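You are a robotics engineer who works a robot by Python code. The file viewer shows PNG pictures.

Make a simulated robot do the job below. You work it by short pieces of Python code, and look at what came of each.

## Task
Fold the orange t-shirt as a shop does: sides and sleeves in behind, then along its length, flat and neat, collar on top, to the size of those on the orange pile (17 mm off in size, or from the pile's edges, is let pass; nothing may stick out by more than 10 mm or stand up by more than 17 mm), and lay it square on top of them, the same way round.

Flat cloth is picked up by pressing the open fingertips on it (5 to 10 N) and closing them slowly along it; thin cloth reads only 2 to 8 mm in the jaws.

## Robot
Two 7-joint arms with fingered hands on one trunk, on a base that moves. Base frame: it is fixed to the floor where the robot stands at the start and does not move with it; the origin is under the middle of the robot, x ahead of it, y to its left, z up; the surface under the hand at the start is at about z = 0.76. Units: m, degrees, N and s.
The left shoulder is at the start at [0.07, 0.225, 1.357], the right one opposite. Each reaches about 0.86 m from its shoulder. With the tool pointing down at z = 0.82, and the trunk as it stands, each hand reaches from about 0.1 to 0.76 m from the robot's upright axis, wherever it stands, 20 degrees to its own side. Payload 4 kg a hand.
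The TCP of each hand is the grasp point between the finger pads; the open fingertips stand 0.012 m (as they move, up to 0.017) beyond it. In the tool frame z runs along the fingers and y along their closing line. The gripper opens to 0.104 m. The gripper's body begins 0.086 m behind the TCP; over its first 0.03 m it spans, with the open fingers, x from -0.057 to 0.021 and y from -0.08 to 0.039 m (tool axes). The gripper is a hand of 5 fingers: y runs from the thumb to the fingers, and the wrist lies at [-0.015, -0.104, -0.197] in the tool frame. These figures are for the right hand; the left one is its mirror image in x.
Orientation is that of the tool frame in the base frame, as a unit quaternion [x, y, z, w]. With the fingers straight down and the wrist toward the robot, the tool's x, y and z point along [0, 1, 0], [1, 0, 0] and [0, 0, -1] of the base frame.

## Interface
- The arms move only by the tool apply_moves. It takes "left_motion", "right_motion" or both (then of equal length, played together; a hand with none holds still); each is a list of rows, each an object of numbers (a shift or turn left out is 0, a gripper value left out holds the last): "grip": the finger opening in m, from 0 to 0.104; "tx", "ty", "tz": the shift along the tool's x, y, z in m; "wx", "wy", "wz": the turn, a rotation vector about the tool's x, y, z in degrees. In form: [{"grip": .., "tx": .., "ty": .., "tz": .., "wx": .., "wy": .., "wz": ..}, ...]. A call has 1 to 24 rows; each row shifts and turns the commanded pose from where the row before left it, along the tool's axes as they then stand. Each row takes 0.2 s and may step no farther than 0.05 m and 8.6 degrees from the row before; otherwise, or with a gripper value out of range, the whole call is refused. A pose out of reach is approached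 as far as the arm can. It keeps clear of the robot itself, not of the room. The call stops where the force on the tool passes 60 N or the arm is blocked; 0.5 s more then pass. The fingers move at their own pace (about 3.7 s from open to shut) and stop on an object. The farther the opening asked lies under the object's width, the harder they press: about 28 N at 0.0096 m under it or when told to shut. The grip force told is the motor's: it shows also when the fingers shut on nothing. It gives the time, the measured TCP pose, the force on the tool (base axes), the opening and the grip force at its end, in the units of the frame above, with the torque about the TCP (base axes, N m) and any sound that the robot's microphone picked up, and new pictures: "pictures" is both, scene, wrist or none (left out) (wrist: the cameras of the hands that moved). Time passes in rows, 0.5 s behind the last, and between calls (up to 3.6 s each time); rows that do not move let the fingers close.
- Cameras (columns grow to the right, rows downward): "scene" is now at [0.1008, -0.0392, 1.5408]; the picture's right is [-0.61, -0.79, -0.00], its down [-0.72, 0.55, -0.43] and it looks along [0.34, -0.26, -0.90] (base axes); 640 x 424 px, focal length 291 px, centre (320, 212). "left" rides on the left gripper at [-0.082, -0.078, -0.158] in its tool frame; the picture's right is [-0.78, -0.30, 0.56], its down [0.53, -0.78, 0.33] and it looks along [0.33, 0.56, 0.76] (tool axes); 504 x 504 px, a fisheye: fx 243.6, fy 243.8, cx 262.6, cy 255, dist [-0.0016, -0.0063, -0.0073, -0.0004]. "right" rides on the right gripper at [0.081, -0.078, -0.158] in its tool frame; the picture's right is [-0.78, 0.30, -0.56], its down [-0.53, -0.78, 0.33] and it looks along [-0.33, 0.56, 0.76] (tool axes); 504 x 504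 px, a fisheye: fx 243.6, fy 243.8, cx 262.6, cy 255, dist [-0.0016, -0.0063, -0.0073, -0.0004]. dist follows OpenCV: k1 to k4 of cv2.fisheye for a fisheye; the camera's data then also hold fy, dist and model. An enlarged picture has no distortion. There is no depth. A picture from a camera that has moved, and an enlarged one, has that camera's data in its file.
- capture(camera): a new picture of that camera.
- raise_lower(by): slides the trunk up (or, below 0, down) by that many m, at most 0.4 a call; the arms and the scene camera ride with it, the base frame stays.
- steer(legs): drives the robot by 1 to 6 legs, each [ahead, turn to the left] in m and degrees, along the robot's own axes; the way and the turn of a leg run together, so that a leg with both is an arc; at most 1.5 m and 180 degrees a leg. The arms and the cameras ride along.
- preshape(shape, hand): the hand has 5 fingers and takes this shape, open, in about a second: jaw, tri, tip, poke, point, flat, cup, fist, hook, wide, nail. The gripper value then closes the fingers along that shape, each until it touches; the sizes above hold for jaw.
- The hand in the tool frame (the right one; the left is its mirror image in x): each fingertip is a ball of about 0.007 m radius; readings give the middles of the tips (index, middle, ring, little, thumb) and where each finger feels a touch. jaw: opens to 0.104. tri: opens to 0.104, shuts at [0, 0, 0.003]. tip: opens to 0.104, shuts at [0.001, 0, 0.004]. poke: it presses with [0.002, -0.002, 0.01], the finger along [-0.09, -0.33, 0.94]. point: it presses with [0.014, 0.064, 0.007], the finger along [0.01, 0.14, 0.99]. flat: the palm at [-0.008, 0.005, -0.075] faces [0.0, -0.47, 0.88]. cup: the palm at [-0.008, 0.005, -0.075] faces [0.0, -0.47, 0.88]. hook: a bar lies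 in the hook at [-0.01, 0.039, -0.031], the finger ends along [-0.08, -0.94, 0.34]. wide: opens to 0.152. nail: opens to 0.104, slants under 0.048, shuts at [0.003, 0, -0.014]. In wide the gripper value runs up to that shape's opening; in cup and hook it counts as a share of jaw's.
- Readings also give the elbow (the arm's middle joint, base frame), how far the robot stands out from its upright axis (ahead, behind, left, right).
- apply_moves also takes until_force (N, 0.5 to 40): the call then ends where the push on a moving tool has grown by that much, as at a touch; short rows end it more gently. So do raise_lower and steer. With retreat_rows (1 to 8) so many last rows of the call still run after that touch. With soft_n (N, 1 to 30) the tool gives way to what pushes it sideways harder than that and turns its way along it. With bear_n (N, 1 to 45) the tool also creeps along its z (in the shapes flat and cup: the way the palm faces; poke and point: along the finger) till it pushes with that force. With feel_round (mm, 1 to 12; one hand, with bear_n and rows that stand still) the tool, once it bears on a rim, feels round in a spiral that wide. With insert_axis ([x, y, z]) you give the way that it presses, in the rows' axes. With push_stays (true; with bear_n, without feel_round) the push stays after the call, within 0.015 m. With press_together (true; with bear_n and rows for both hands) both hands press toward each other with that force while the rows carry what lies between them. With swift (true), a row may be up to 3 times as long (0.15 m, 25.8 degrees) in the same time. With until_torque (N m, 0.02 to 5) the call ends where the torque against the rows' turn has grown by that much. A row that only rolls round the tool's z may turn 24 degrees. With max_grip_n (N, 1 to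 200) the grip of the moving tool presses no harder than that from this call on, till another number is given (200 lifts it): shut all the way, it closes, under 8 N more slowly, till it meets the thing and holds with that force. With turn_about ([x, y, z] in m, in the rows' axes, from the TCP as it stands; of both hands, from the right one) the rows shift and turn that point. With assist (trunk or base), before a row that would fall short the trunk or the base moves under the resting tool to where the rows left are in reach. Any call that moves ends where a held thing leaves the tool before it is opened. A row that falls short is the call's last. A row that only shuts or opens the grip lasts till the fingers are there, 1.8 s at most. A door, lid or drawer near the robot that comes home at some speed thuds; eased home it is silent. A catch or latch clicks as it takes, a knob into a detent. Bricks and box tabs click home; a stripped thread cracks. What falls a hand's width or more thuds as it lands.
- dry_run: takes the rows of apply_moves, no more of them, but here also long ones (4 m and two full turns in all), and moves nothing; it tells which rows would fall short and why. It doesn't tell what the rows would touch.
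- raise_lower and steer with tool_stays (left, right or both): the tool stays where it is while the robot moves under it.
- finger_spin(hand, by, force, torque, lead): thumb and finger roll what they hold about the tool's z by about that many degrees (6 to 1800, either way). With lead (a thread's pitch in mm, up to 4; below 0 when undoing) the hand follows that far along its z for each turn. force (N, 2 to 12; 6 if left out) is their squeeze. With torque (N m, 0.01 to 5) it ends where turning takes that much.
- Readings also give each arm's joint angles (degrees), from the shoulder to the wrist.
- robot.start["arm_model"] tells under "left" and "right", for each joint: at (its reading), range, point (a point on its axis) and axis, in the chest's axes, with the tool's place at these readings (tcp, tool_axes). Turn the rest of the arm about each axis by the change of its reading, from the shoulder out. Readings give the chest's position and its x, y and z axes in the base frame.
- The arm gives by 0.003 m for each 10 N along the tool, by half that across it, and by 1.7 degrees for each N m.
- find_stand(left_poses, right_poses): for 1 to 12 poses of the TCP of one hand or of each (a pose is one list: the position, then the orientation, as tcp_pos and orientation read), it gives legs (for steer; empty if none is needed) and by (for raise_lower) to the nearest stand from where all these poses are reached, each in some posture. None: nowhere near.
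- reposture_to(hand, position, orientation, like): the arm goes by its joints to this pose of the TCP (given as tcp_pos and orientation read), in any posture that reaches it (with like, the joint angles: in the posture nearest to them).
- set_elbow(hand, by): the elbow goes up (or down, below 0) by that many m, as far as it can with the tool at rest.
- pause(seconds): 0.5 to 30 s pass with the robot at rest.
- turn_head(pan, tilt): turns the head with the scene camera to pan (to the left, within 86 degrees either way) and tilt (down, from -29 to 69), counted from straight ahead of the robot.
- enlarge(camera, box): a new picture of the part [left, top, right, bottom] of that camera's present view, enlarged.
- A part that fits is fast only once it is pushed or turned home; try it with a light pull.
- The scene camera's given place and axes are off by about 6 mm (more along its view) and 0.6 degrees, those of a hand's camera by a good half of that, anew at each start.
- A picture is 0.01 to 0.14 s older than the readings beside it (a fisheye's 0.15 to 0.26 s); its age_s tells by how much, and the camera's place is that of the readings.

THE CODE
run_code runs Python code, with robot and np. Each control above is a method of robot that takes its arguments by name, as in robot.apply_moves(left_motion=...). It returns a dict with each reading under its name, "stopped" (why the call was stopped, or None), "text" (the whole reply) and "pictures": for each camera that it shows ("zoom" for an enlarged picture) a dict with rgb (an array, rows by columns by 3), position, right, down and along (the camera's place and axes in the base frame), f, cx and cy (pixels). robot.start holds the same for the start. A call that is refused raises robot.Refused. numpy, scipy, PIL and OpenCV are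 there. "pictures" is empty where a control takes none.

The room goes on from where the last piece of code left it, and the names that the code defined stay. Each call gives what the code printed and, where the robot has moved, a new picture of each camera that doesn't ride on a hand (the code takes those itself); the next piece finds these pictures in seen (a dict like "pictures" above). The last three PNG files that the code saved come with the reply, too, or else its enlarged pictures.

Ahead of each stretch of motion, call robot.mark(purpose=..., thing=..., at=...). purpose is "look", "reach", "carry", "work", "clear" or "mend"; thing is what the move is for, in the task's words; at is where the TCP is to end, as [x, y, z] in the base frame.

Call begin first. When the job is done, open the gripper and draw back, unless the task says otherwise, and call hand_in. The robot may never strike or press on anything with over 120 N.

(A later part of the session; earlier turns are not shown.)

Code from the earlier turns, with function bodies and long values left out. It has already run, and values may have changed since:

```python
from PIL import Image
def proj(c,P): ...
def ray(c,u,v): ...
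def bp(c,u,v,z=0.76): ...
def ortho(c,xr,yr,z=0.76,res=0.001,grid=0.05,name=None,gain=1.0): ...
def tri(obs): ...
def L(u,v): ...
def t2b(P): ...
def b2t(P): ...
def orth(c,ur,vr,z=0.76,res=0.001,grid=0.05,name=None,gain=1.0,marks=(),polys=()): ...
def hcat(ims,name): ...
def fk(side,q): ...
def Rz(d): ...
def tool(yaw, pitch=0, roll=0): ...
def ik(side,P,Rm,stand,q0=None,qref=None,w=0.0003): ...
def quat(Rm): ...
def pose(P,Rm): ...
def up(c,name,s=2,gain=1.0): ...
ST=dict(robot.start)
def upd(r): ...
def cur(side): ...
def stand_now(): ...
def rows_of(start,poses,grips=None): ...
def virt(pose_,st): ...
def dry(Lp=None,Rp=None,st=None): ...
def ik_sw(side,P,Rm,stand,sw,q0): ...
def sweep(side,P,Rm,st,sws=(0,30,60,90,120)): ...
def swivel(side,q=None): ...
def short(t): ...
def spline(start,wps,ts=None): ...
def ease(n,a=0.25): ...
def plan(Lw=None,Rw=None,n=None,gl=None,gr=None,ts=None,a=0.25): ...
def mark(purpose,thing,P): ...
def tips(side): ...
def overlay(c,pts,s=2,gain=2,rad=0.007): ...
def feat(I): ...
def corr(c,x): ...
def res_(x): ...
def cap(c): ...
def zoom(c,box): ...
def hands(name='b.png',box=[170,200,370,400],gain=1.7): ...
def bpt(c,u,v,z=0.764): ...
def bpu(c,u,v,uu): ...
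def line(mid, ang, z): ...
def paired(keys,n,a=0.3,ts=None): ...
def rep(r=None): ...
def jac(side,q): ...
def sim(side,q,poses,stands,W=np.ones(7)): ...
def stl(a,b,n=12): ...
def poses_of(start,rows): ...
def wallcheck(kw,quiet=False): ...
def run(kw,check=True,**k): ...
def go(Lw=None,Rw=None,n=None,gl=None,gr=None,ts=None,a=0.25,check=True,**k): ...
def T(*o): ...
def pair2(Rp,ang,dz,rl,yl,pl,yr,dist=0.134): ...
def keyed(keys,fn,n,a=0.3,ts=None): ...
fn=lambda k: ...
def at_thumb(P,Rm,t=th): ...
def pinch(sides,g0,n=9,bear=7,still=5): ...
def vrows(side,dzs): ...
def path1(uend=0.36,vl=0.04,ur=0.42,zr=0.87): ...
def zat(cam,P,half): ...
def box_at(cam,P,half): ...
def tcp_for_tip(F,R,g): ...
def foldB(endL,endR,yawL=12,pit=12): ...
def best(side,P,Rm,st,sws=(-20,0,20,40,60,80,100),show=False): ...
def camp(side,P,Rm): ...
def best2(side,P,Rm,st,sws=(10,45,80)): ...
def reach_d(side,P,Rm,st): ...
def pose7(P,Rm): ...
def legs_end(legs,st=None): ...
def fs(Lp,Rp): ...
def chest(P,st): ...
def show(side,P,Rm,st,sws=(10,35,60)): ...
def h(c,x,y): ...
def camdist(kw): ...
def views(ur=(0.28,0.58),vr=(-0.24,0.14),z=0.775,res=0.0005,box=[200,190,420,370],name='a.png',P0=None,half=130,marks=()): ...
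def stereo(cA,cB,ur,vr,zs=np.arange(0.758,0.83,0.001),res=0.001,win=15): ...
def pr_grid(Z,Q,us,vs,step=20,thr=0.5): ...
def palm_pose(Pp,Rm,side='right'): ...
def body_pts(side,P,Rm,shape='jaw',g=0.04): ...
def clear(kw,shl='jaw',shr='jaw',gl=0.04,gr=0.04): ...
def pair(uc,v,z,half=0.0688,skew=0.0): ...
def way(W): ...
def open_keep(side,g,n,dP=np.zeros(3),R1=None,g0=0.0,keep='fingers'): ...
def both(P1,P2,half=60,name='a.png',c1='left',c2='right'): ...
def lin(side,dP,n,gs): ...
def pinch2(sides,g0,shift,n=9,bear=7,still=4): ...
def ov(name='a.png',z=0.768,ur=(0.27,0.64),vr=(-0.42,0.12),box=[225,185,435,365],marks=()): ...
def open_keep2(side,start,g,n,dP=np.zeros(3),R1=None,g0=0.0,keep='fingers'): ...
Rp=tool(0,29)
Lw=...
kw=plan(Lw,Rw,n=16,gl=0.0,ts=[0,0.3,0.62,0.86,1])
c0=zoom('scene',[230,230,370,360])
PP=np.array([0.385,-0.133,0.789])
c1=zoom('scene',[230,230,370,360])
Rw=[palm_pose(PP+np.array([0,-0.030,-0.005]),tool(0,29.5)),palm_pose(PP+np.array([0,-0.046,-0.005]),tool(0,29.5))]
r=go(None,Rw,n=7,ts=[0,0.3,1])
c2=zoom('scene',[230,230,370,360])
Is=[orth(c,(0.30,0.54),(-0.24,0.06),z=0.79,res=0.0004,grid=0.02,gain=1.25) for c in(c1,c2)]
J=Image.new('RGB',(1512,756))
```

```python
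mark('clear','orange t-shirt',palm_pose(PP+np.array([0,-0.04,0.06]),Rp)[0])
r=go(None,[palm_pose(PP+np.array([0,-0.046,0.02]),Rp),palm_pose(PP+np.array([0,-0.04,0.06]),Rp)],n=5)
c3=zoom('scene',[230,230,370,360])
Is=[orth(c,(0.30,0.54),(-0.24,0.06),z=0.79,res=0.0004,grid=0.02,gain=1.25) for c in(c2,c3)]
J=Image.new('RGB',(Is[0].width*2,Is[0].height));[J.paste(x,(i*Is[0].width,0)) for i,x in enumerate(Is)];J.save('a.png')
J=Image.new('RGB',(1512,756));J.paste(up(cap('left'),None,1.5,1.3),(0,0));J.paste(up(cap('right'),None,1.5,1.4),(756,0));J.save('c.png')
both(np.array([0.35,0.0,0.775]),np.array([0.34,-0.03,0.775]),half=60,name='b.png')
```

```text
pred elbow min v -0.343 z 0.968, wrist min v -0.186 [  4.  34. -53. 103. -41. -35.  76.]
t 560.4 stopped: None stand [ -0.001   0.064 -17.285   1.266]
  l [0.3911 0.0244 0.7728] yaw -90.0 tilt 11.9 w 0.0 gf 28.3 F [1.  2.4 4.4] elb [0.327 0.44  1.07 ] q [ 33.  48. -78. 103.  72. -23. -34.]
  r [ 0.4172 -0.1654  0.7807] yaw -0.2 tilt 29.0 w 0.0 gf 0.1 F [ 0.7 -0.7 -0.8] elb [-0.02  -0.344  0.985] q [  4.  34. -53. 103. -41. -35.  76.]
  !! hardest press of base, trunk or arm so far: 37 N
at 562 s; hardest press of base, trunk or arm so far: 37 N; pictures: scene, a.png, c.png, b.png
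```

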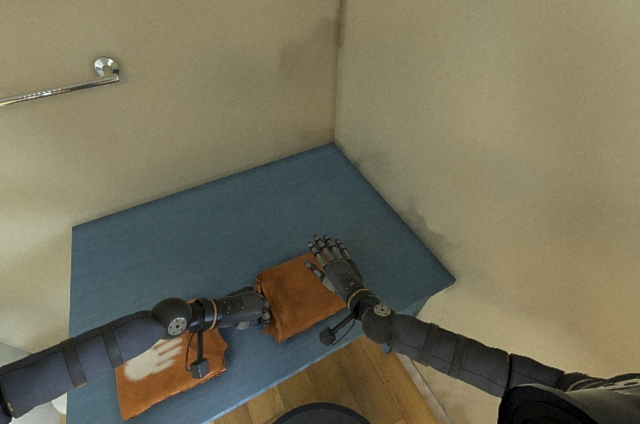

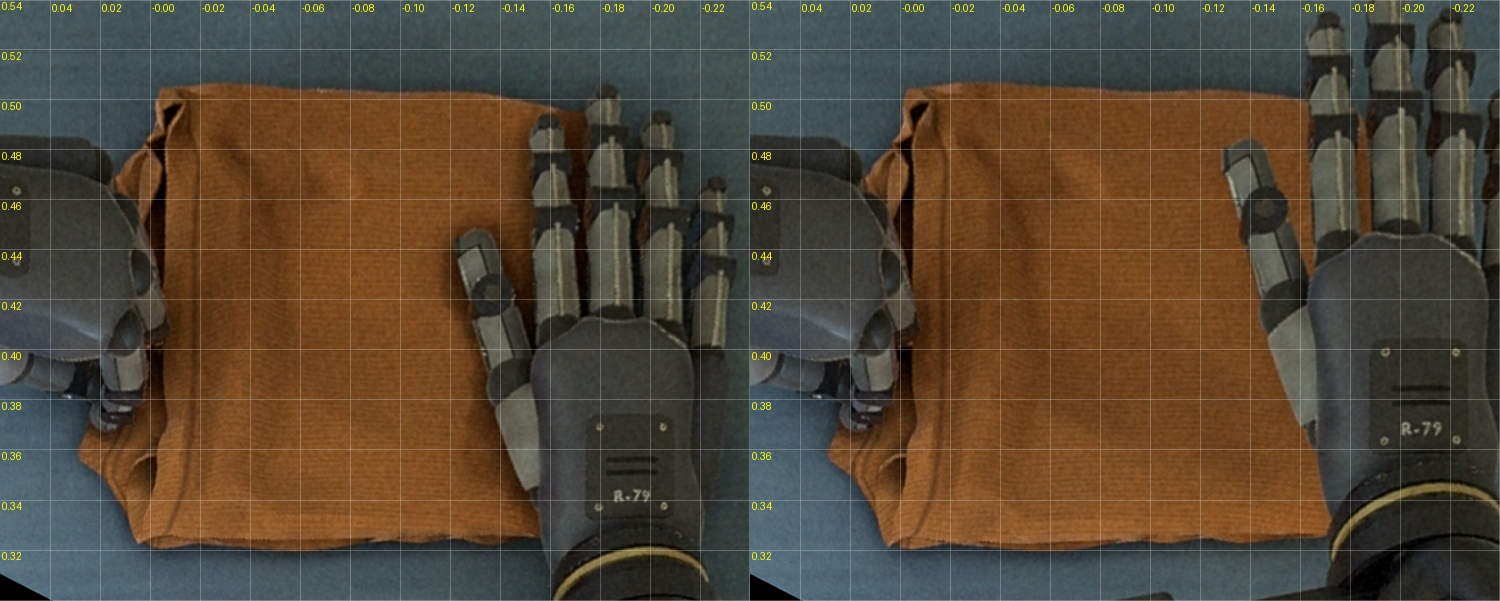

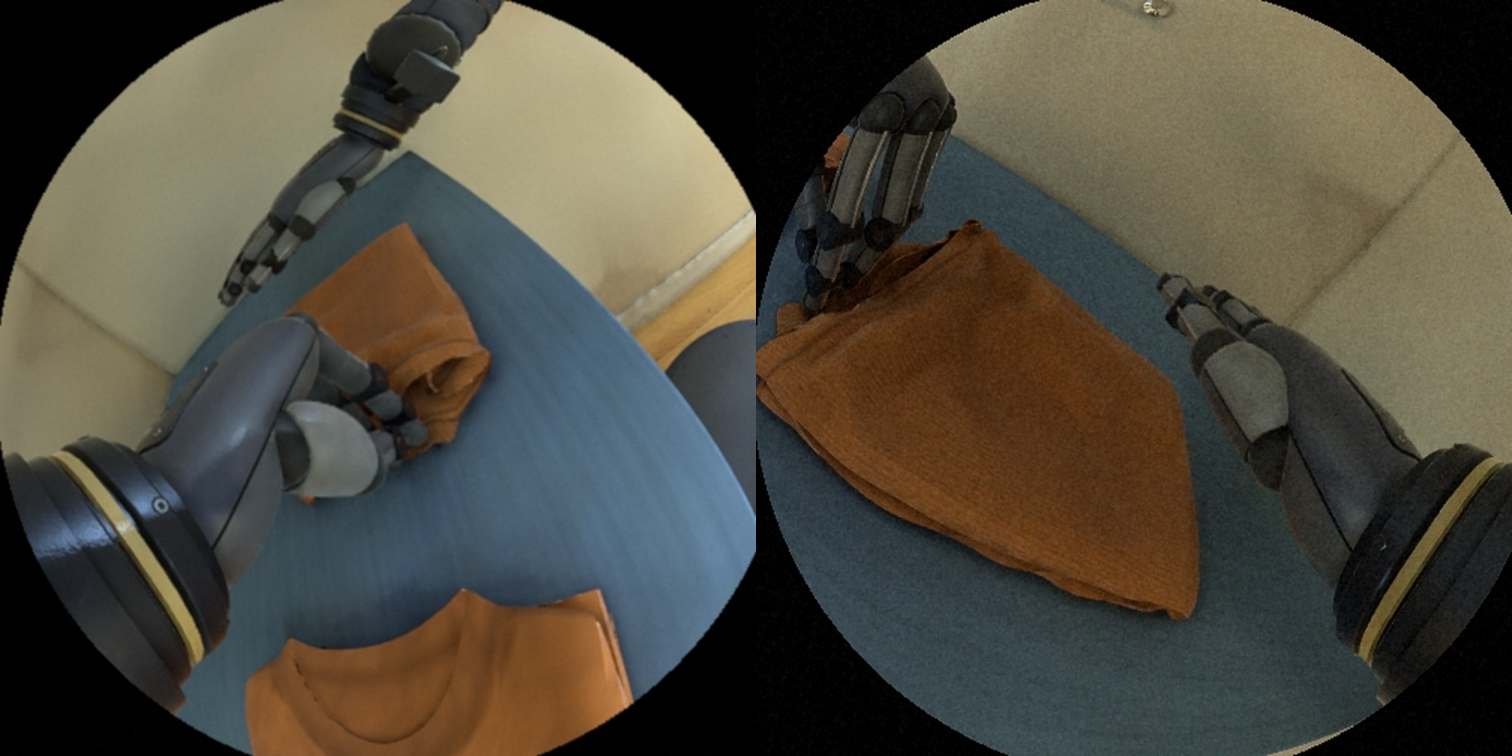

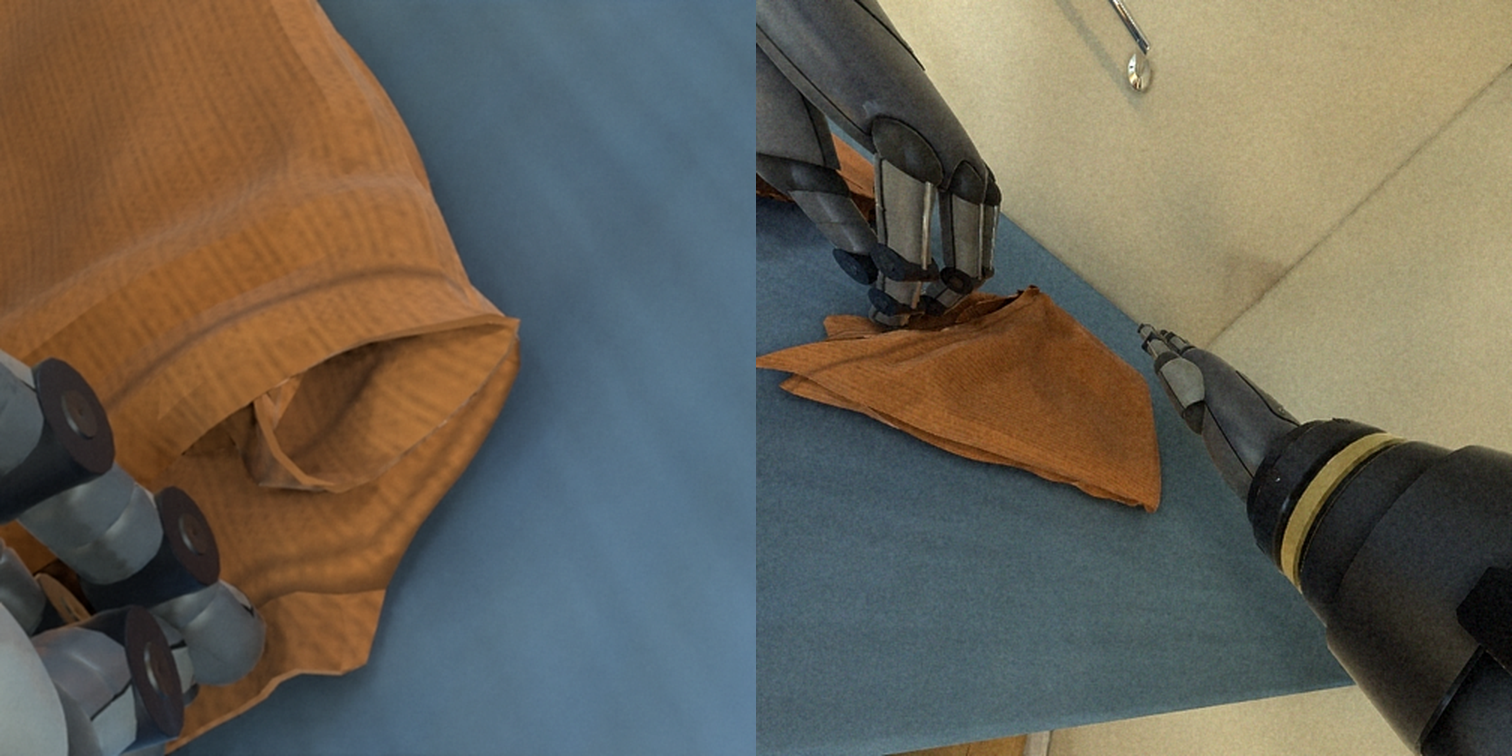

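```python
for hd in(0,10,20):
    st=(-0.001,0.064,hd,1.266);print('==== heading',hd)
    show('left',[0.345,-0.026,0.775],tool(-90,6),st,sws=(35,60));show('right',[0.478,-0.033,0.775],tool(90,-5),st,sws=(50,70,85))
st=(-0.001,0.064,13,1.266);print('==== lay')
for v,z,p in((0.30,0.99,0),(0.16,0.84,20)):
    show('left',[0.345,v,z],tool(-90,-p),st,sws=(35,60,80));show('right',[0.478,v,z],tool(90,p),st,sws=(35,60,80))
```

```text
==== heading 0
left [ 0.345 -0.026  0.775] [-0.    0.06  0.    1.27] d 0.464 wrist [0.36 0.1  0.96] in chest [ 0.36  0.03 -0.31]
     35 [ 21.  15. -60.  95.  51. -56. -38.] e 0.000 [0.19 0.36 0.97] [ 0.19  0.3  -0.3 ] m 38
     60 [ 39.  21. -84.  95.  57. -41. -24.] e 0.000 [0.27 0.39 1.02] [ 0.27  0.32 -0.25] m 44
right [ 0.478 -0.033  0.775] [-0.    0.06  0.    1.27] d 0.513 wrist [ 0.49 -0.12  0.98] in chest [ 0.49 -0.18 -0.29]
     50 [ 31.  26. -48.  81.  67. -69. -60.] e 0.000 [ 0.24 -0.29  1.01] [ 0.24 -0.36 -0.25] m 46
     70 [ 43.  33. -70.  81.  80. -56. -55.] e 0.000 [ 0.27 -0.32  1.06] [ 0.27 -0.39 -0.2 ] m 56
     85 [ 55.  34. -88.  81.  90. -46. -54.] e 0.000 [ 0.3  -0.33  1.1 ] [ 0.3  -0.39 -0.16] m 57
==== heading 10
left [ 0.345 -0.026  0.775] [-0.    0.06 10.    1.27] d 0.493 wrist [0.36 0.1  0.96] in chest [ 0.36 -0.03 -0.31]
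     35 [ 26.   7. -67.  87.  55. -57. -43.] e 0.000 [0.17 0.35 0.97] [ 0.22  0.25 -0.29] m 30
     60 [ 43.  11. -89.  87.  65. -42. -32.] e 0.000 [0.24 0.38 1.02] [ 0.29  0.27 -0.24] m 34
right [ 0.478 -0.033  0.775] [-0.    0.06 10.    1.27] d 0.481 wrist [ 0.49 -0.12  0.98] in chest [ 0.45 -0.27 -0.29]
     50 [ 19.  34. -34.  90.  65. -70. -58.] e 0.000 [ 0.24 -0.3   1.01] [ 0.17 -0.4  -0.26] m 45
     70 [ 31.  44. -56.  90.  76. -56. -52.] e 0.000 [ 0.28 -0.33  1.06] [ 0.21 -0.44 -0.21] m 54
     85 [ 45.  48. -77.  90.  85. -45. -50.] e 0.000 [ 0.31 -0.34  1.1 ] [ 0.24 -0.46 -0.17] m 54
==== heading 20
left [ 0.345 -0.026  0.775] [-0.    0.06 20.    1.27] d 0.522 wrist [0.36 0.1  0.96] in chest [ 0.35 -0.09 -0.31]
     35 [ 30.  -2. -73.  78.  59. -58. -49.] e 0.000 [0.15 0.33 0.98] [ 0.24  0.2  -0.28] m 21
     60 [ 45.   0. -93.  78.  72. -43. -41.] e 0.000 [0.21 0.36 1.03] [ 0.3   0.21 -0.24] m 23
right [ 0.478 -0.033  0.775] [-0.    0.06 20.    1.27] d 0.453 wrist [ 0.49 -0.12  0.98] in chest [ 0.4  -0.34 -0.29]
     50 [  3.  37. -16.  97.  63. -71. -58.] e 0.000 [ 0.24 -0.3   1.  ] [ 0.1  -0.42 -0.26] m 44
     70 [ 11.  50. -35.  97.  73. -56. -52.] e 0.000 [ 0.28 -0.33  1.05] [ 0.13 -0.47 -0.21] m 47
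     85 [ 25.  58. -57.  97.  81. -45. -48.] e 0.000 [ 0.32 -0.35  1.1 ] [ 0.16 -0.5  -0.17] m 47
==== lay
left [0.345 0.3   0.99 ] [-0.    0.06 13.    1.27] d 0.368 wrist [0.36 0.4  1.19] in chest [ 0.43  0.25 -0.08]
     35 [  25.   30.  -17.  117.   80. -107.  -51.] e 0.000 [0.12 0.49 1.01] [ 0.21  0.39 -0.25] m 8
     60 [ 38.  48. -40. 117.  92. -86. -50.] e 0.000 [0.11 0.57 1.09] [ 0.22  0.46 -0.17] m 27
     80 [ 60.  58. -69. 117. 103. -68. -52.] e 0.000 [0.12 0.6  1.18] [ 0.24  0.5  -0.09] m 27
right [0.478 0.3   0.99 ] [-0.    0.06 13.    1.27] d 0.510 wrist [0.49 0.2  1.19] in chest [ 0.51  0.02 -0.08]
     35 [ 51.  -0. -47.  82.  53. -81. -21.] e 0.000 [ 0.37 -0.06  1.07] [ 0.33 -0.21 -0.2 ] m 23
     60 [ 64.   8. -68.  82.  69. -66. -12.] e 0.000 [ 0.42 -0.1   1.13] [ 0.37 -0.25 -0.14] m 31
     80 [ 76.  11. -85.  82.  82. -53.  -8.] e 0.000 [ 0.44 -0.11  1.19] [ 0.39 -0.27 -0.07] m 34
left [0.345 0.16  0.84 ] [-0.    0.06 13.    1.27] d 0.415 wrist [0.36 0.19 1.06] in chest [ 0.38  0.04 -0.21]
     35 [ 26.  16. -54. 107.  43. -95. -40.] e 0.000 [0.15 0.4  0.98] [ 0.22  0.3  -0.28] m 20
     60 [ 45.  24. -77. 107.  57. -79. -27.] e 0.000 [0.21 0.46 1.05] [ 0.29  0.34 -0.22] m 36
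     80 [ 62.  25. -96. 107.  66. -65. -19.] e 0.000 [0.25 0.48 1.12] [ 0.34  0.34 -0.15] m 37
right [0.478 0.16  0.84 ] [-0.    0.06 13.    1.27] d 0.485 wrist [ 0.49 -0.01  0.99] in chest [ 0.47 -0.18 -0.28]
     35 [ 21.  21. -34.  89.  74. -58. -58.] e 0.000 [ 0.26 -0.21  0.98] [ 0.2  -0.33 -0.29] m 44
     60 [ 34.  32. -59.  89.  89. -40. -54.] e 0.000 [ 0.32 -0.26  1.03] [ 0.24 -0.39 -0.23] m 55
     80 [ 50.  37. -82.  89. 105. -26. -57.] e 0.000 [ 0.37 -0.27  1.09] [ 0.28 -0.41 -0.18] m 55
at 562 s; hardest press of base, trunk or arm so far: 37 N; pictures: none, as the robot has not moved
```

```python
PL,RL=cur('left')
Lw=[(PL+np.array([0,0.008,0.035]),tool(-90,10)),(np.array([0.365,0.015,0.838]),tool(-90,8)),(np.array([0.345,-0.02,0.84]),tool(-90,6))]
Rw=[(np.array([0.45,-0.15,0.815]),tool(20,20)),(np.array([0.485,-0.095,0.843]),tool(56,6)),(np.array([0.485,-0.035,0.845]),tool(90,-5))]
kw=plan(Lw,Rw,ts=[0,0.28,0.64,1])
n=len(kw['left_motion'])
for i,w in enumerate(kw['left_motion']):
    if i>=4:w['grip']=0.052
print(n,clear(kw,shr='flat',gl=0.052));print(robot.dry_run(**kw)['text'][:200]);wallcheck(kw)
st0=stand_now();sts=[(st0[0],st0[1],a,st0[3]) for a in np.linspace(st0[2],8,12)]
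for s,w in(('left',Lw),('right',Rw)):
    ps=poses_of(cur(s),kw[s+'_motion']);q,el=sim(s,ST[s+'_joint angles'],ps,[st0]*len(ps));q2,el2=sim(s,q,[w[-1]]*12,sts)
    print(s,np.round(q),np.round(q2),np.round(el[::3,1],3),np.round(el2[[0,5,11]],3))
```

```text
19 [0.082 0.083 0.083 0.082 0.078 0.073 0.067 0.06  0.055 0.053 0.053 0.049 0.045 0.045 0.042 0.04  0.039 0.04  0.04 ]
every row is in reach
left fingertips at the last pose, as now bent (base frame): [[0.309, -0.139, 0.836], [0.33, -0.14, 0.836], [0.343, -0.145, 0.839], [0.358, -0.151, 0.851], [0.318, -0.142, 0.841]]
  pred elbow min v -0.427 z 0.986, wrist min v -0.227 [ 101.  -20. -172.   70.   49.   39.   53.]
left [ 33.  42. -72. 118.  46. -45.  -4.] [ 44.  15. -82.  99.  61. -50. -24.] [0.441 0.448 0.454 0.451 0.439 0.421 0.413] [[0.332 0.413 1.052]
 [0.295 0.408 1.039]
 [0.251 0.395 1.034]]
right [ 101.  -20. -172.   70.   49.   39.   53.] [ 108.   14. -171.   97.   58.   23.   31.] [-0.347 -0.379 -0.421 -0.405 -0.253 -0.172 -0.15 ] [[ 0.326 -0.15   1.306]
 [ 0.37  -0.162  1.33 ]
 [ 0.419 -0.183  1.344]]
at 564 s; hardest press of base, trunk or arm so far: 37 N; pictures: scene
```

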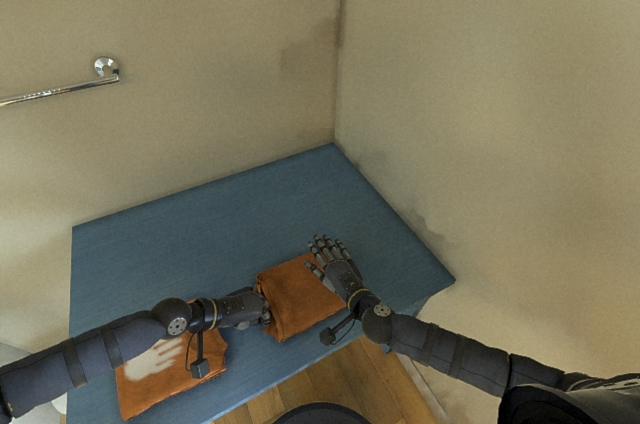

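```python
best=[]
for (u1,v1,y1,p1) in((0.48,-0.13,0,0),(0.50,-0.12,5,-5),(0.48,-0.13,0,-10),(0.51,-0.10,10,-10)):
  for (u2,v2,y2,p2) in((0.52,-0.08,45,-8),(0.53,-0.06,45,-15),(0.50,-0.07,45,-15)):
    Rw=[(np.array([u1,v1,0.845]),tool(y1,p1)),(np.array([u2,v2,0.85]),tool(y2,p2)),(np.array([0.485,-0.035,0.845]),tool(90,-5))]
    f=spline(cur('right'),Rw,[0,0.3,0.65,1]);ps=[f(x) for x in np.linspace(0,1,25)[1:]]
    q,el=sim('right',ST['right_joint angles'],ps,[st0]*len(ps));q2,el2=sim('right',q,[Rw[-1]]*12,sts)
    print((u1,v1,y1,p1),(u2,v2,y2,p2),np.round(q),'min v %.3f'%el[:,1].min(),'sw %.0f'%swivel('right',q),'after turn %.3f'%el2[:,1].min())
print(swivel('right'))
```

```text
(0.48, -0.13, 0, 0) (0.52, -0.08, 45, -8) [ 54.  11. -71.  70.  81. -69. -59.] min v -0.366 sw 61 after turn -0.353
(0.48, -0.13, 0, 0) (0.53, -0.06, 45, -15) [ 52.  10. -68.  70.  78. -71. -60.] min v -0.367 sw 57 after turn -0.348
(0.48, -0.13, 0, 0) (0.5, -0.07, 45, -15) [ 53.  10. -69.  70.  79. -70. -60.] min v -0.366 sw 58 after turn -0.350
(0.5, -0.12, 5, -5) (0.52, -0.08, 45, -8) [ 54.  11. -72.  70.  81. -69. -59.] min v -0.363 sw 61 after turn -0.353
(0.5, -0.12, 5, -5) (0.53, -0.06, 45, -15) [ 53.  10. -69.  70.  78. -70. -60.] min v -0.364 sw 58 after turn -0.350
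(0.5, -0.12, 5, -5) (0.5, -0.07, 45, -15) [ 53.  11. -70.  70.  79. -70. -59.] min v -0.363 sw 59 after turn -0.351
(0.48, -0.13, 0, -10) (0.52, -0.08, 45, -8) [ 53.  11. -70.  70.  80. -69. -59.] min v -0.369 sw 60 after turn -0.351
(0.48, -0.13, 0, -10) (0.53, -0.06, 45, -15) [ 52.  10. -67.  70.  77. -71. -60.] min v -0.370 sw 57 after turn -0.348
(0.48, -0.13, 0, -10) (0.5, -0.07, 45, -15) [ 52.  10. -68.  70.  78. -71. -60.] min v -0.369 sw 58 after turn -0.349
(0.51, -0.1, 10, -10) (0.52, -0.08, 45, -8) [ 54.  11. -71.  70.  80. -69. -59.] min v -0.359 sw 60 after turn -0.352
(0.51, -0.1, 10, -10) (0.53, -0.06, 45, -15) [ 52.  10. -68.  70.  78. -71. -60.] min v -0.360 sw 58 after turn -0.350
(0.51, -0.1, 10, -10) (0.5, -0.07, 45, -15) [ 53.  11. -70.  70.  79. -70. -59.] min v -0.359 sw 59 after turn -0.351
46.69520734052317
at 564 s; hardest press of base, trunk or arm so far: 37 N; pictures: none, as the robot has not moved
```

```python
Rw=[(np.array([0.495,-0.125,0.845]),tool(5,-3)),(np.array([0.51,-0.075,0.85]),tool(45,-9)),(np.array([0.485,-0.035,0.845]),tool(90,-5))]
kw=plan(Lw,Rw,ts=[0,0.29,0.64,1])
n=len(kw['left_motion'])
for i,w in enumerate(kw['left_motion']):
    if i>=4:w['grip']=0.052
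print(n,clear(kw,shr='flat',gl=0.052))
mark('reach','orange t-shirt, collar-end corners',[0.478,-0.033,0.778])
r=run(kw)
r=robot.preshape(shape='jaw',hand='right');rep(r)
cs=views(ur=(0.28,0.56),vr=(-0.24,0.08),box=[210,200,420,380],z=0.775)
```

```text
23 [0.082 0.083 0.086 0.088 0.086 0.085 0.086 0.083 0.077 0.072 0.068 0.065 0.065 0.065 0.066 0.067 0.062 0.056 0.05  0.045 0.042 0.04  0.04 ]
  pred elbow min v -0.366 z 0.986, wrist min v -0.180 [ 55.  11. -73.  70.  82. -68. -59.]
t 568.7 stopped: None stand [ -0.001   0.064 -17.285   1.266]
  l [ 0.3452 -0.0195  0.8385] yaw -90.1 tilt 6.1 w 0.0521 gf 0.1 F [0.3 2.6 1. ] elb [0.329 0.414 1.051] q [ 32.  42. -72. 118.  45. -45.  -4.]
  r [ 0.4851 -0.0354  0.8455] yaw 89.9 tilt 5.1 w 0.0 gf 0.1 F [ 0.5 -0.1  1.3] elb [ 0.243 -0.296  1.08 ] q [ 54.  11. -72.  70.  81. -68. -59.]
  !! hardest press of base, trunk or arm so far: 37 N
t 569.6 stopped: None stand [ -0.001   0.064 -17.285   1.266]
  l [ 0.3452 -0.0195  0.8387] yaw -89.9 tilt 6.1 w 0.0521 gf 0.0 F [0.3 2.7 1. ] elb [0.33  0.414 1.051] q [ 32.  42. -72. 118.  46. -45.  -4.]
  r [ 0.4854 -0.0352  0.8457] yaw 89.9 tilt 5.0 w 0.0991 gf 0.0 F [ 0.2 -0.3  1.3] elb [ 0.243 -0.295  1.08 ] q [ 54.  11. -72.  70.  81. -68. -59.]
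  !! hardest press of base, trunk or arm so far: 37 N
at 570 s; hardest press of base, trunk or arm so far: 37 N; pictures: scene, b.png, a.png, c.png
```

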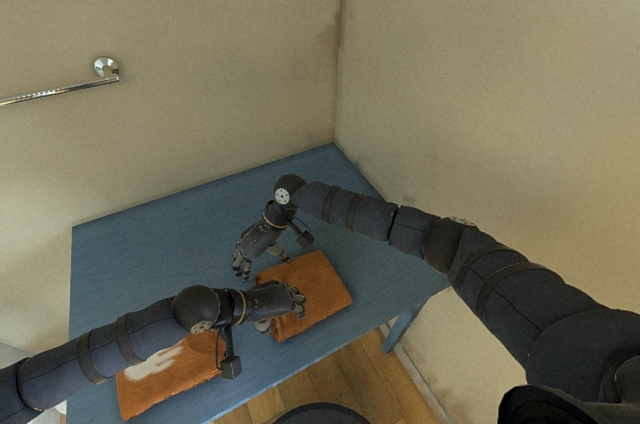

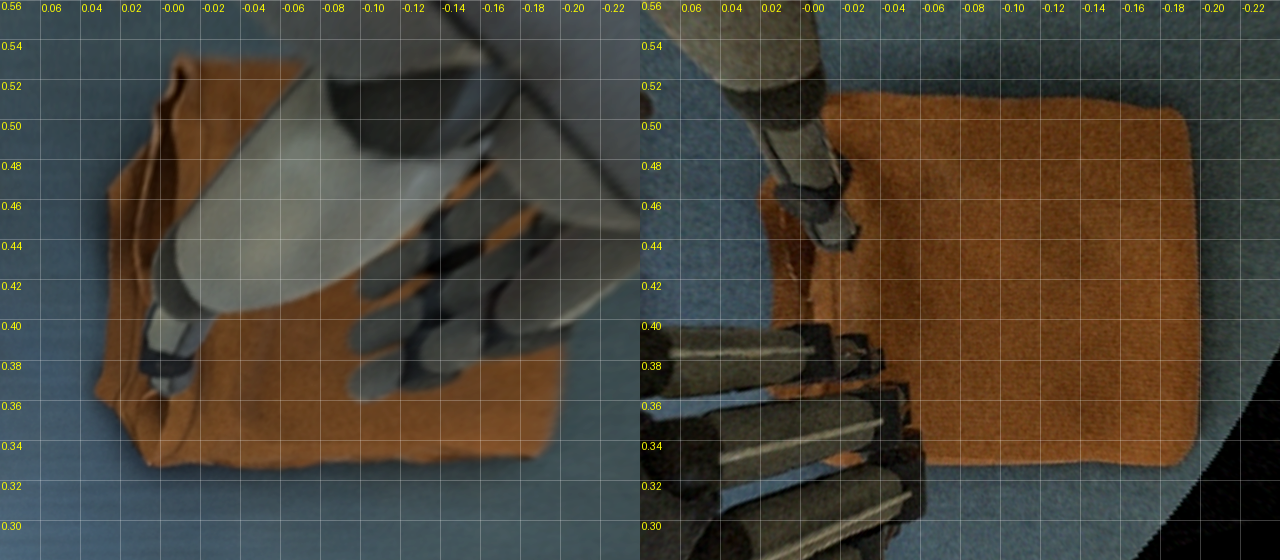

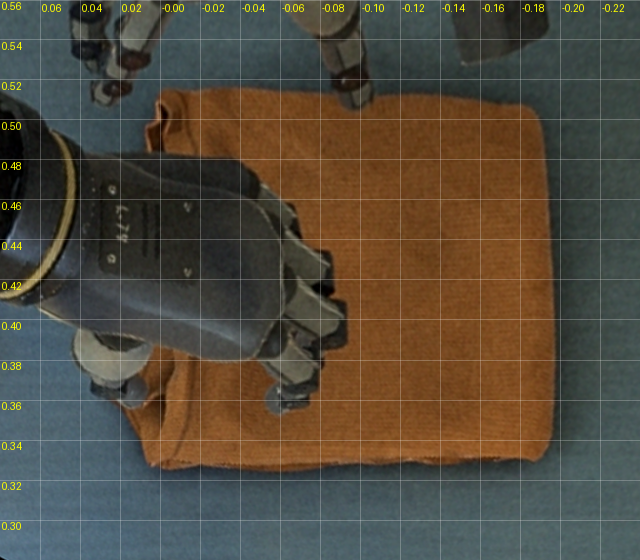

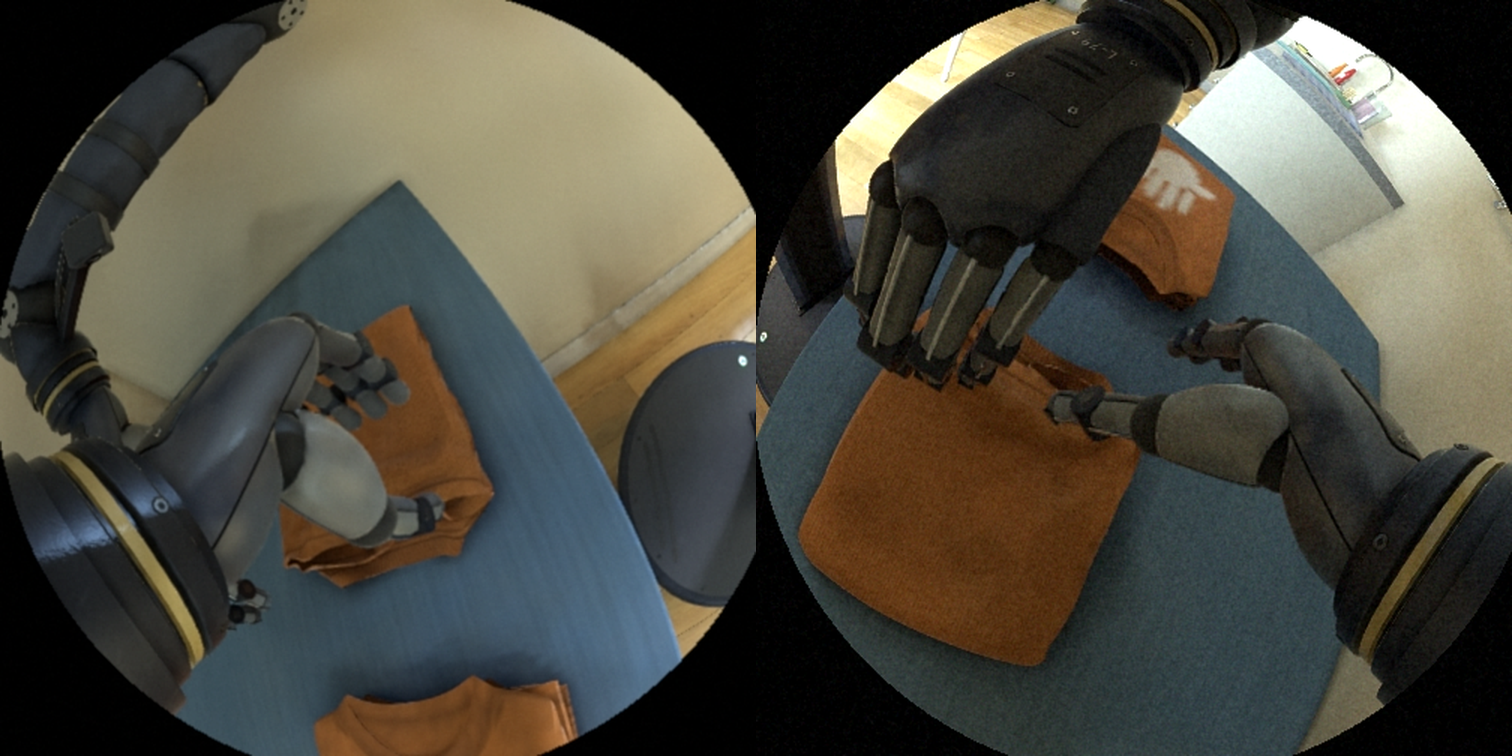

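```python
r=robot.steer(legs=[[0,25]],tool_stays='both');rep(r)
Pn=np.array([0.345,0.005,0.772]);Pf=np.array([0.485,0.0,0.772])
cLf=zat('left',Pf,32);cLn=zat('left',Pn,40);cSf=zat('scene',Pf,20);cRf=zat('right',Pf,45)
J=Image.new('RGB',(1512,756));J.paste(up(cLf,None,1.5,1.35),(0,0));J.paste(up(cLn,None,1.5,1.35),(756,0));J.save('a.png')
up(cSf,'b.png',2,1.3)
I1=orth(cLf,(0.43,0.53),(-0.04,0.04),z=0.768,res=0.0002,grid=0.01,gain=1.3);I2=orth(cSf,(0.43,0.53),(-0.04,0.04),z=0.768,res=0.0002,grid=0.01,gain=1.3);I3=orth(cLn,(0.31,0.41),(-0.04,0.04),z=0.768,res=0.0002,grid=0.01,gain=1.3)
J=Image.new('RGB',(I1.width*3,I1.height));[J.paste(x,(i*I1.width,0)) for i,x in enumerate((I1,I2,I3))];J.save('c.png')
```

```text
t 573.9 stopped: None stand [-0.     0.063  8.093  1.265]
  l [ 0.3462 -0.0179  0.8387] yaw -89.5 tilt 6.0 w 0.0521 gf 0.1 F [0.6 1.3 0.8] elb [0.247 0.397 1.031] q [ 43.  16. -81.  99.  60. -51. -24.]
  r [ 0.4866 -0.0324  0.8454] yaw 90.2 tilt 4.9 w 0.1011 gf 0.0 F [ 0.7  0.7 -0.3] elb [ 0.299 -0.351  1.096] q [ 43.  47. -63.  97.  81. -59. -46.]
  !! hardest press of base, trunk or arm so far: 37 N
at 574 s; hardest press of base, trunk or arm so far: 37 N; pictures: scene, a.png, b.png, c.png
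```

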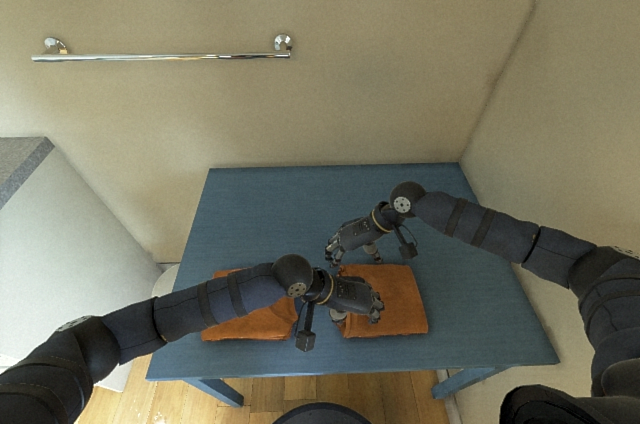

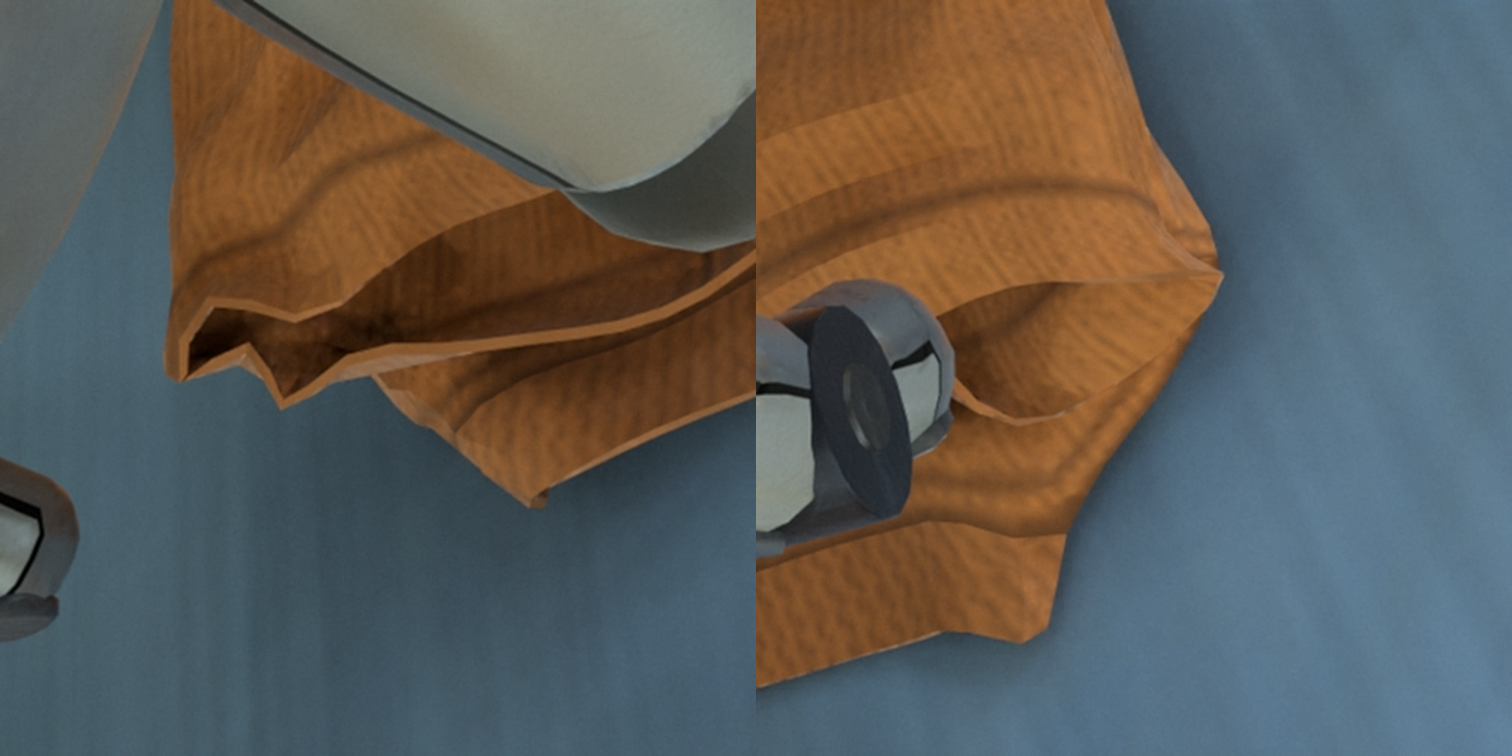

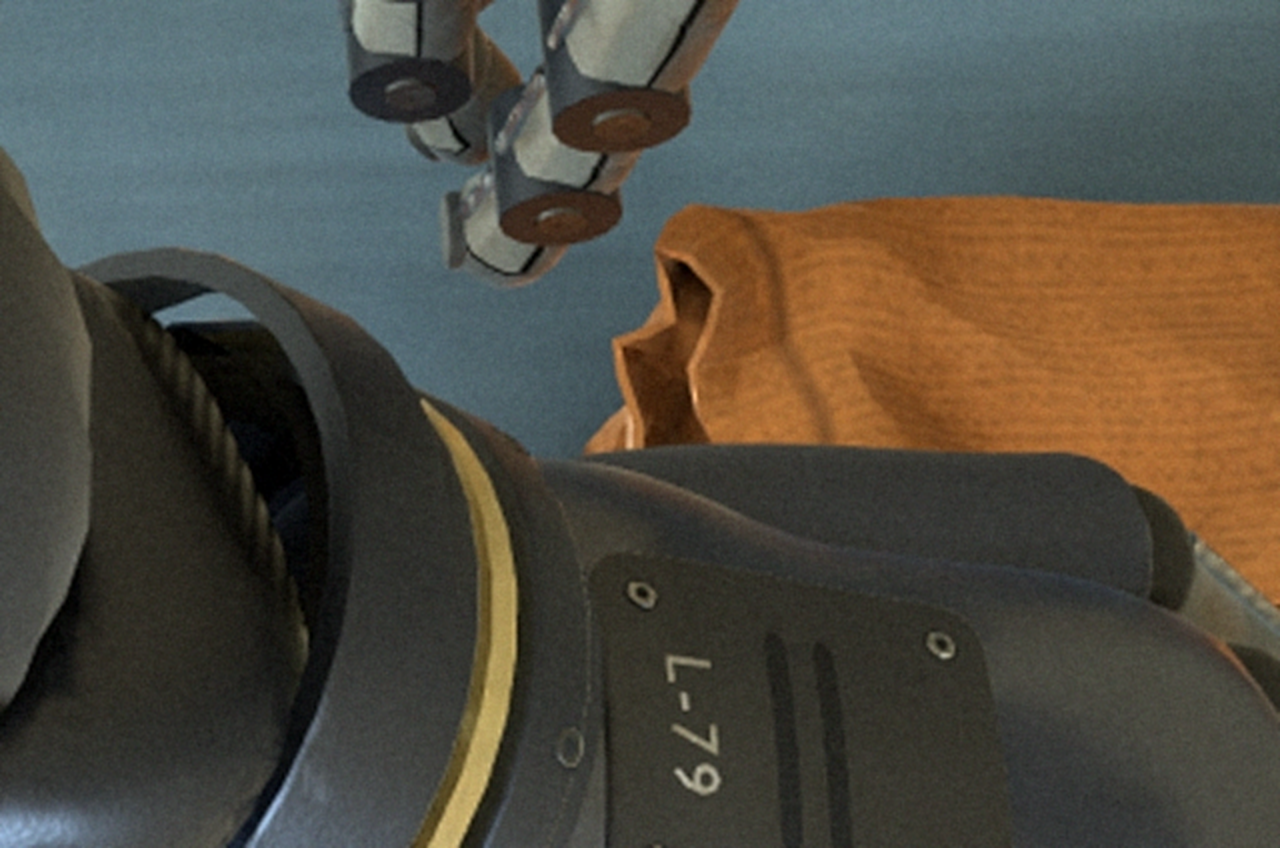

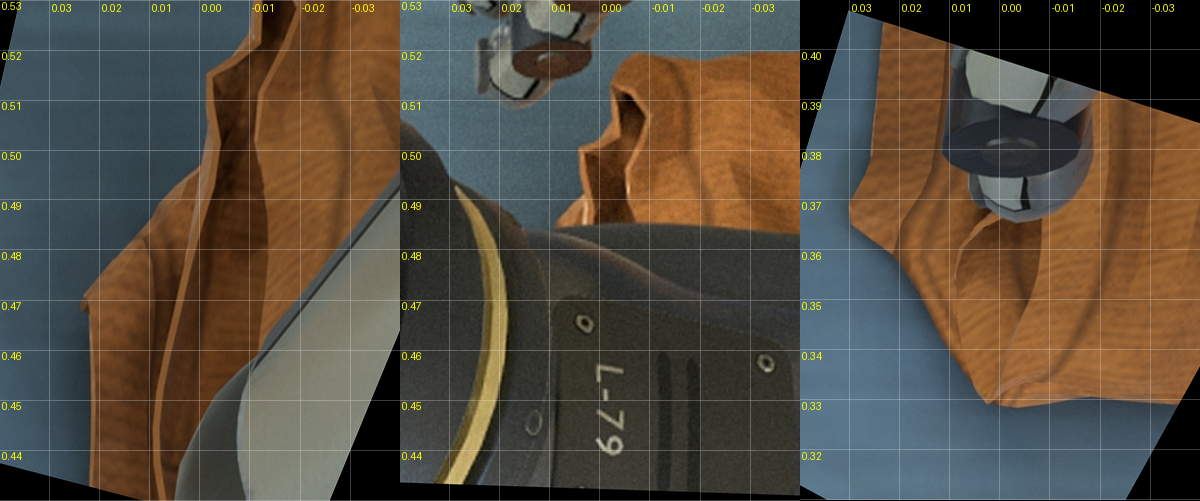

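```python
PLc=np.array([0.346,-0.030,0.786]);RLc=tool(-90,5.5);PRc=np.array([0.479,-0.037,0.786]);RRc=tool(90,-1.5)
Lw=[(PLc+np.array([0,0.002,0.035]),RLc),(PLc,RLc)];Rw=[(PRc+np.array([0.001,0,0.04]),tool(90,-2)),(PRc,RRc)]
kw=plan(Lw,Rw,n=12,gl=0.054,gr=0.054,ts=[0,0.6,1])
print(clear(kw,gl=0.054,gr=0.054));r=run(kw)
r=robot.apply_moves(left_motion=[{}]*7,right_motion=[{}]*7,bear_n=8,push_stays=True);rep(r)
for s in('left','right'):print(s,np.round(tips(s),4).tolist(),r.get(s+'_touch'),r[s+'_torque'])
both(cur('left')[0],cur('right')[0],half=80)
```

```text
[0.064 0.063 0.062 0.061 0.06  0.059 0.058 0.058 0.057 0.057 0.057 0.057]
  pred elbow min v -0.358 z 1.074, wrist min v -0.136 [ 37.  45. -63.  89.  84. -52. -56.]
t 576.6 stopped: None stand [-0.001  0.064  8.064  1.266]
  l [ 0.3459 -0.0295  0.7859] yaw -90.0 tilt 5.4 w 0.0529 gf 0.0 F [-0.7  2.4  0.1] elb [0.238 0.376 1.016] q [ 40.  12. -84.  90.  60. -46. -30.]
  r [ 0.4791 -0.0376  0.7868] yaw 90.1 tilt 1.7 w 0.054 gf 0.0 F [-0.  -0.5  2. ] elb [ 0.282 -0.347  1.073] q [ 36.  45. -63.  90.  84. -52. -56.]
  !! hardest press of base, trunk or arm so far: 37 N
t 578.5 stopped: None stand [-0.002  0.064  8.064  1.265]
  l [ 0.3461 -0.0313  0.7771] yaw -89.9 tilt 5.7 w 0.0538 gf 0.0 F [-0.6  2.5  4.7] elb [0.236 0.373 1.013] q [ 39.  12. -84.  88.  61. -45. -31.]
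  r [ 0.4789 -0.0374  0.7794] yaw 90.1 tilt 1.9 w 0.054 gf 0.1 F [-0.2 -0.1  5.9] elb [ 0.282 -0.345  1.07 ] q [ 36.  44. -63.  88.  83. -52. -56.]
  !! hardest press of base, trunk or arm so far: 37 N
left [[0.3398, -0.066, 0.7766], [0.3571, -0.0658, 0.7762], [0.3744, -0.0652, 0.7809], [0.3893, -0.0664, 0.7945], [0.3461, 0.0025, 0.7698]] None [-0.19, -0.01, 0.34]
right [[0.4727, -0.0037, 0.7749], [0.4895, -0.0036, 0.7747], [0.5063, -0.0028, 0.7791], [0.522, -0.0017, 0.7903], [0.4789, -0.0737, 0.7775]] None [-0.34, 0.16, 0.18]
at 579 s; hardest press of base, trunk or arm so far: 37 N; pictures: scene, a.png
```

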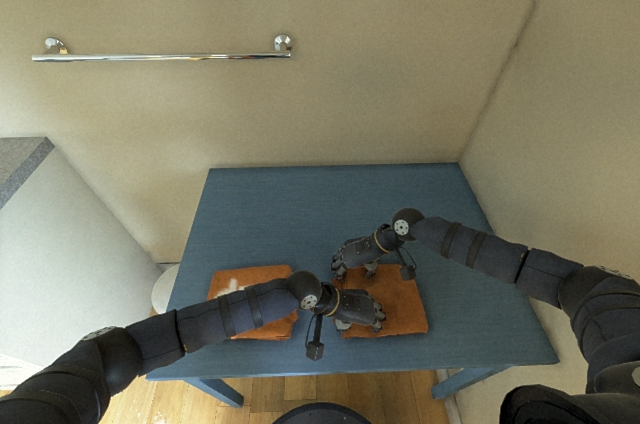

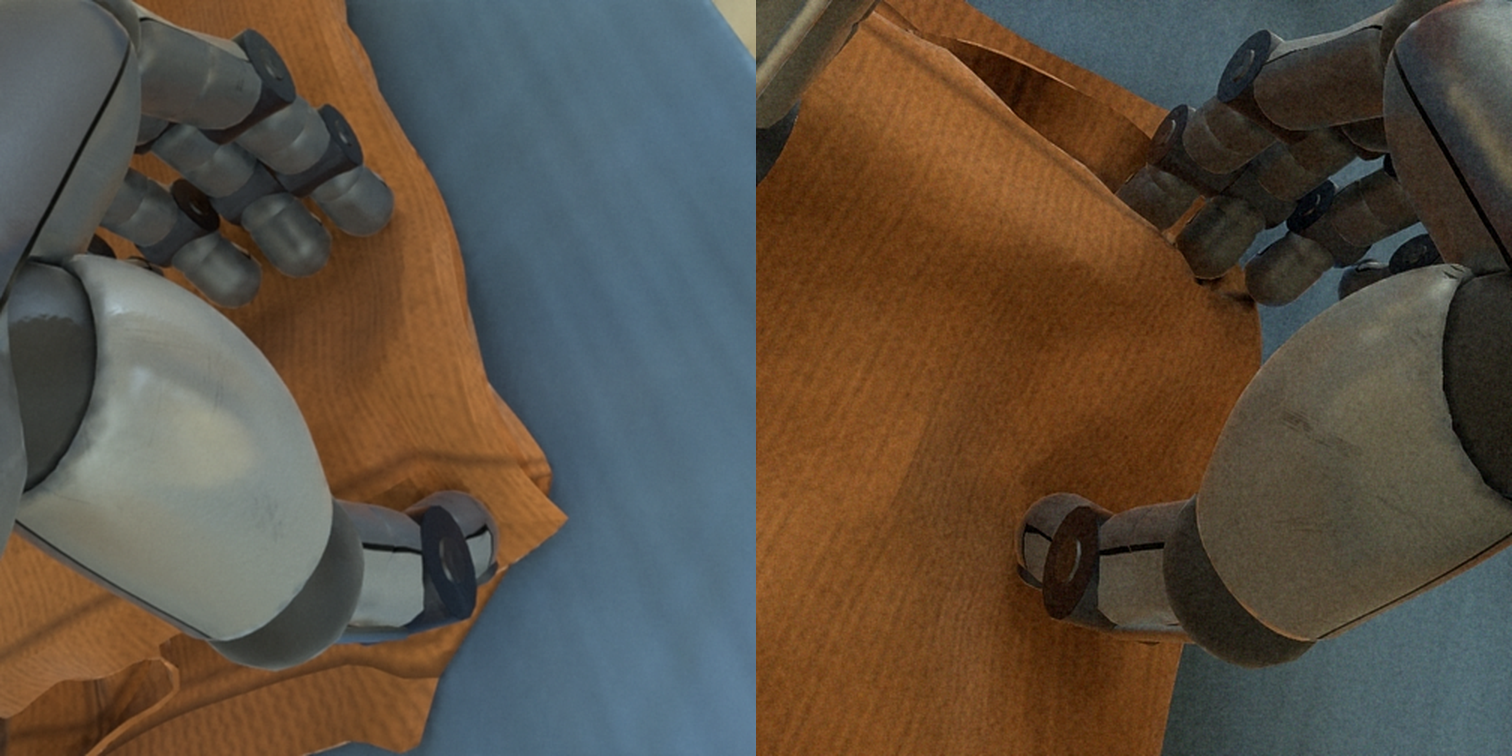

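```python
def close_rows(side,g0,g1,n,keep,yaw,p0,p1):
    P,Rm=cur(side);sg=1 if keep=='fingers' else -1
    R0=tool(yaw,p0);F=P+R0@np.array([0,sg*(g0/2+0.007),0.004]);ps=[];gs=[]
    for k in range(1,n+1):
        s=k/n;g=g0+(g1-g0)*s
        w=(1/(g+0.014)-1/(g0+0.014))/(1/(g1+0.014)-1/(g0+0.014))
        Rk=tool(yaw,p0+(p1-p0)*w);ps.append((F-Rk@np.array([0,sg*(g/2+0.007),0.004]),Rk));gs.append(float(g))
    return rows_of((P,R0),ps,gs)
tail=[dict(grip=0.008),dict(grip=0.004),dict(grip=0.0),dict(grip=0.0),dict(grip=0.0),dict(grip=0.0)]
kw=dict(left_motion=[{}]*3+close_rows('left',0.054,0.013,11,'fingers',-90,5.6,11)+tail,right_motion=[{}]*3+close_rows('right',0.054,0.013,11,'thumb',90,-1.8,-3.5)+tail)
mark('work','orange t-shirt, collar-end corners',[0.479,-0.057,0.779])
r=robot.apply_moves(**kw,bear_n=8);rep(r)
for s in('left','right'):print(s,np.round(tips(s),4).tolist(),ST[s+'_fingertips'])
both(cur('left')[0],cur('right')[0],half=80)
both(cur('right')[0],cur('left')[0],half=70,name='b.png')
```

```text
t 583.0 stopped: None stand [-0.002  0.065  8.064  1.266]
  l [ 0.3462 -0.0505  0.7765] yaw -89.9 tilt 11.1 w 0.0118 gf 27.7 F [0.6 3.3 8.3] elb [0.23  0.365 1.006] q [ 37.  11. -83.  85.  66. -40. -37.]
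  r [ 0.4781 -0.055   0.7774] yaw 90.2 tilt 2.8 w 0.0126 gf 28.0 F [-2.1  3.1  8.6] elb [ 0.277 -0.352  1.074] q [ 35.  46. -62.  88.  84. -52. -58.]
  !! hardest press of base, trunk or arm so far: 37 N
left [[0.3393, -0.065, 0.7756], [0.3573, -0.0643, 0.7761], [0.3745, -0.0622, 0.7781], [0.3892, -0.0579, 0.791], [0.3442, -0.0467, 0.7759]] [[-0.007, 0.0141, 0.0037], [0.011, 0.0135, 0.0031], [0.0282, 0.0119, 0.0007], [0.0429, 0.0102, -0.0127], [-0.002, -0.0038, -0.0001]]
right [[0.4727, -0.0397, 0.7724], [0.4891, -0.0402, 0.774], [0.5056, -0.0428, 0.7769], [0.5214, -0.0414, 0.7886], [0.4778, -0.0598, 0.7777]] [[0.0053, 0.0155, 0.0042], [-0.0111, 0.0149, 0.0027], [-0.0276, 0.0121, 0.0], [-0.0434, 0.0129, -0.0116], [0.0003, -0.0048, -0.0001]]
at 583 s; hardest press of base, trunk or arm so far: 37 N; pictures: scene, a.png, b.png
```

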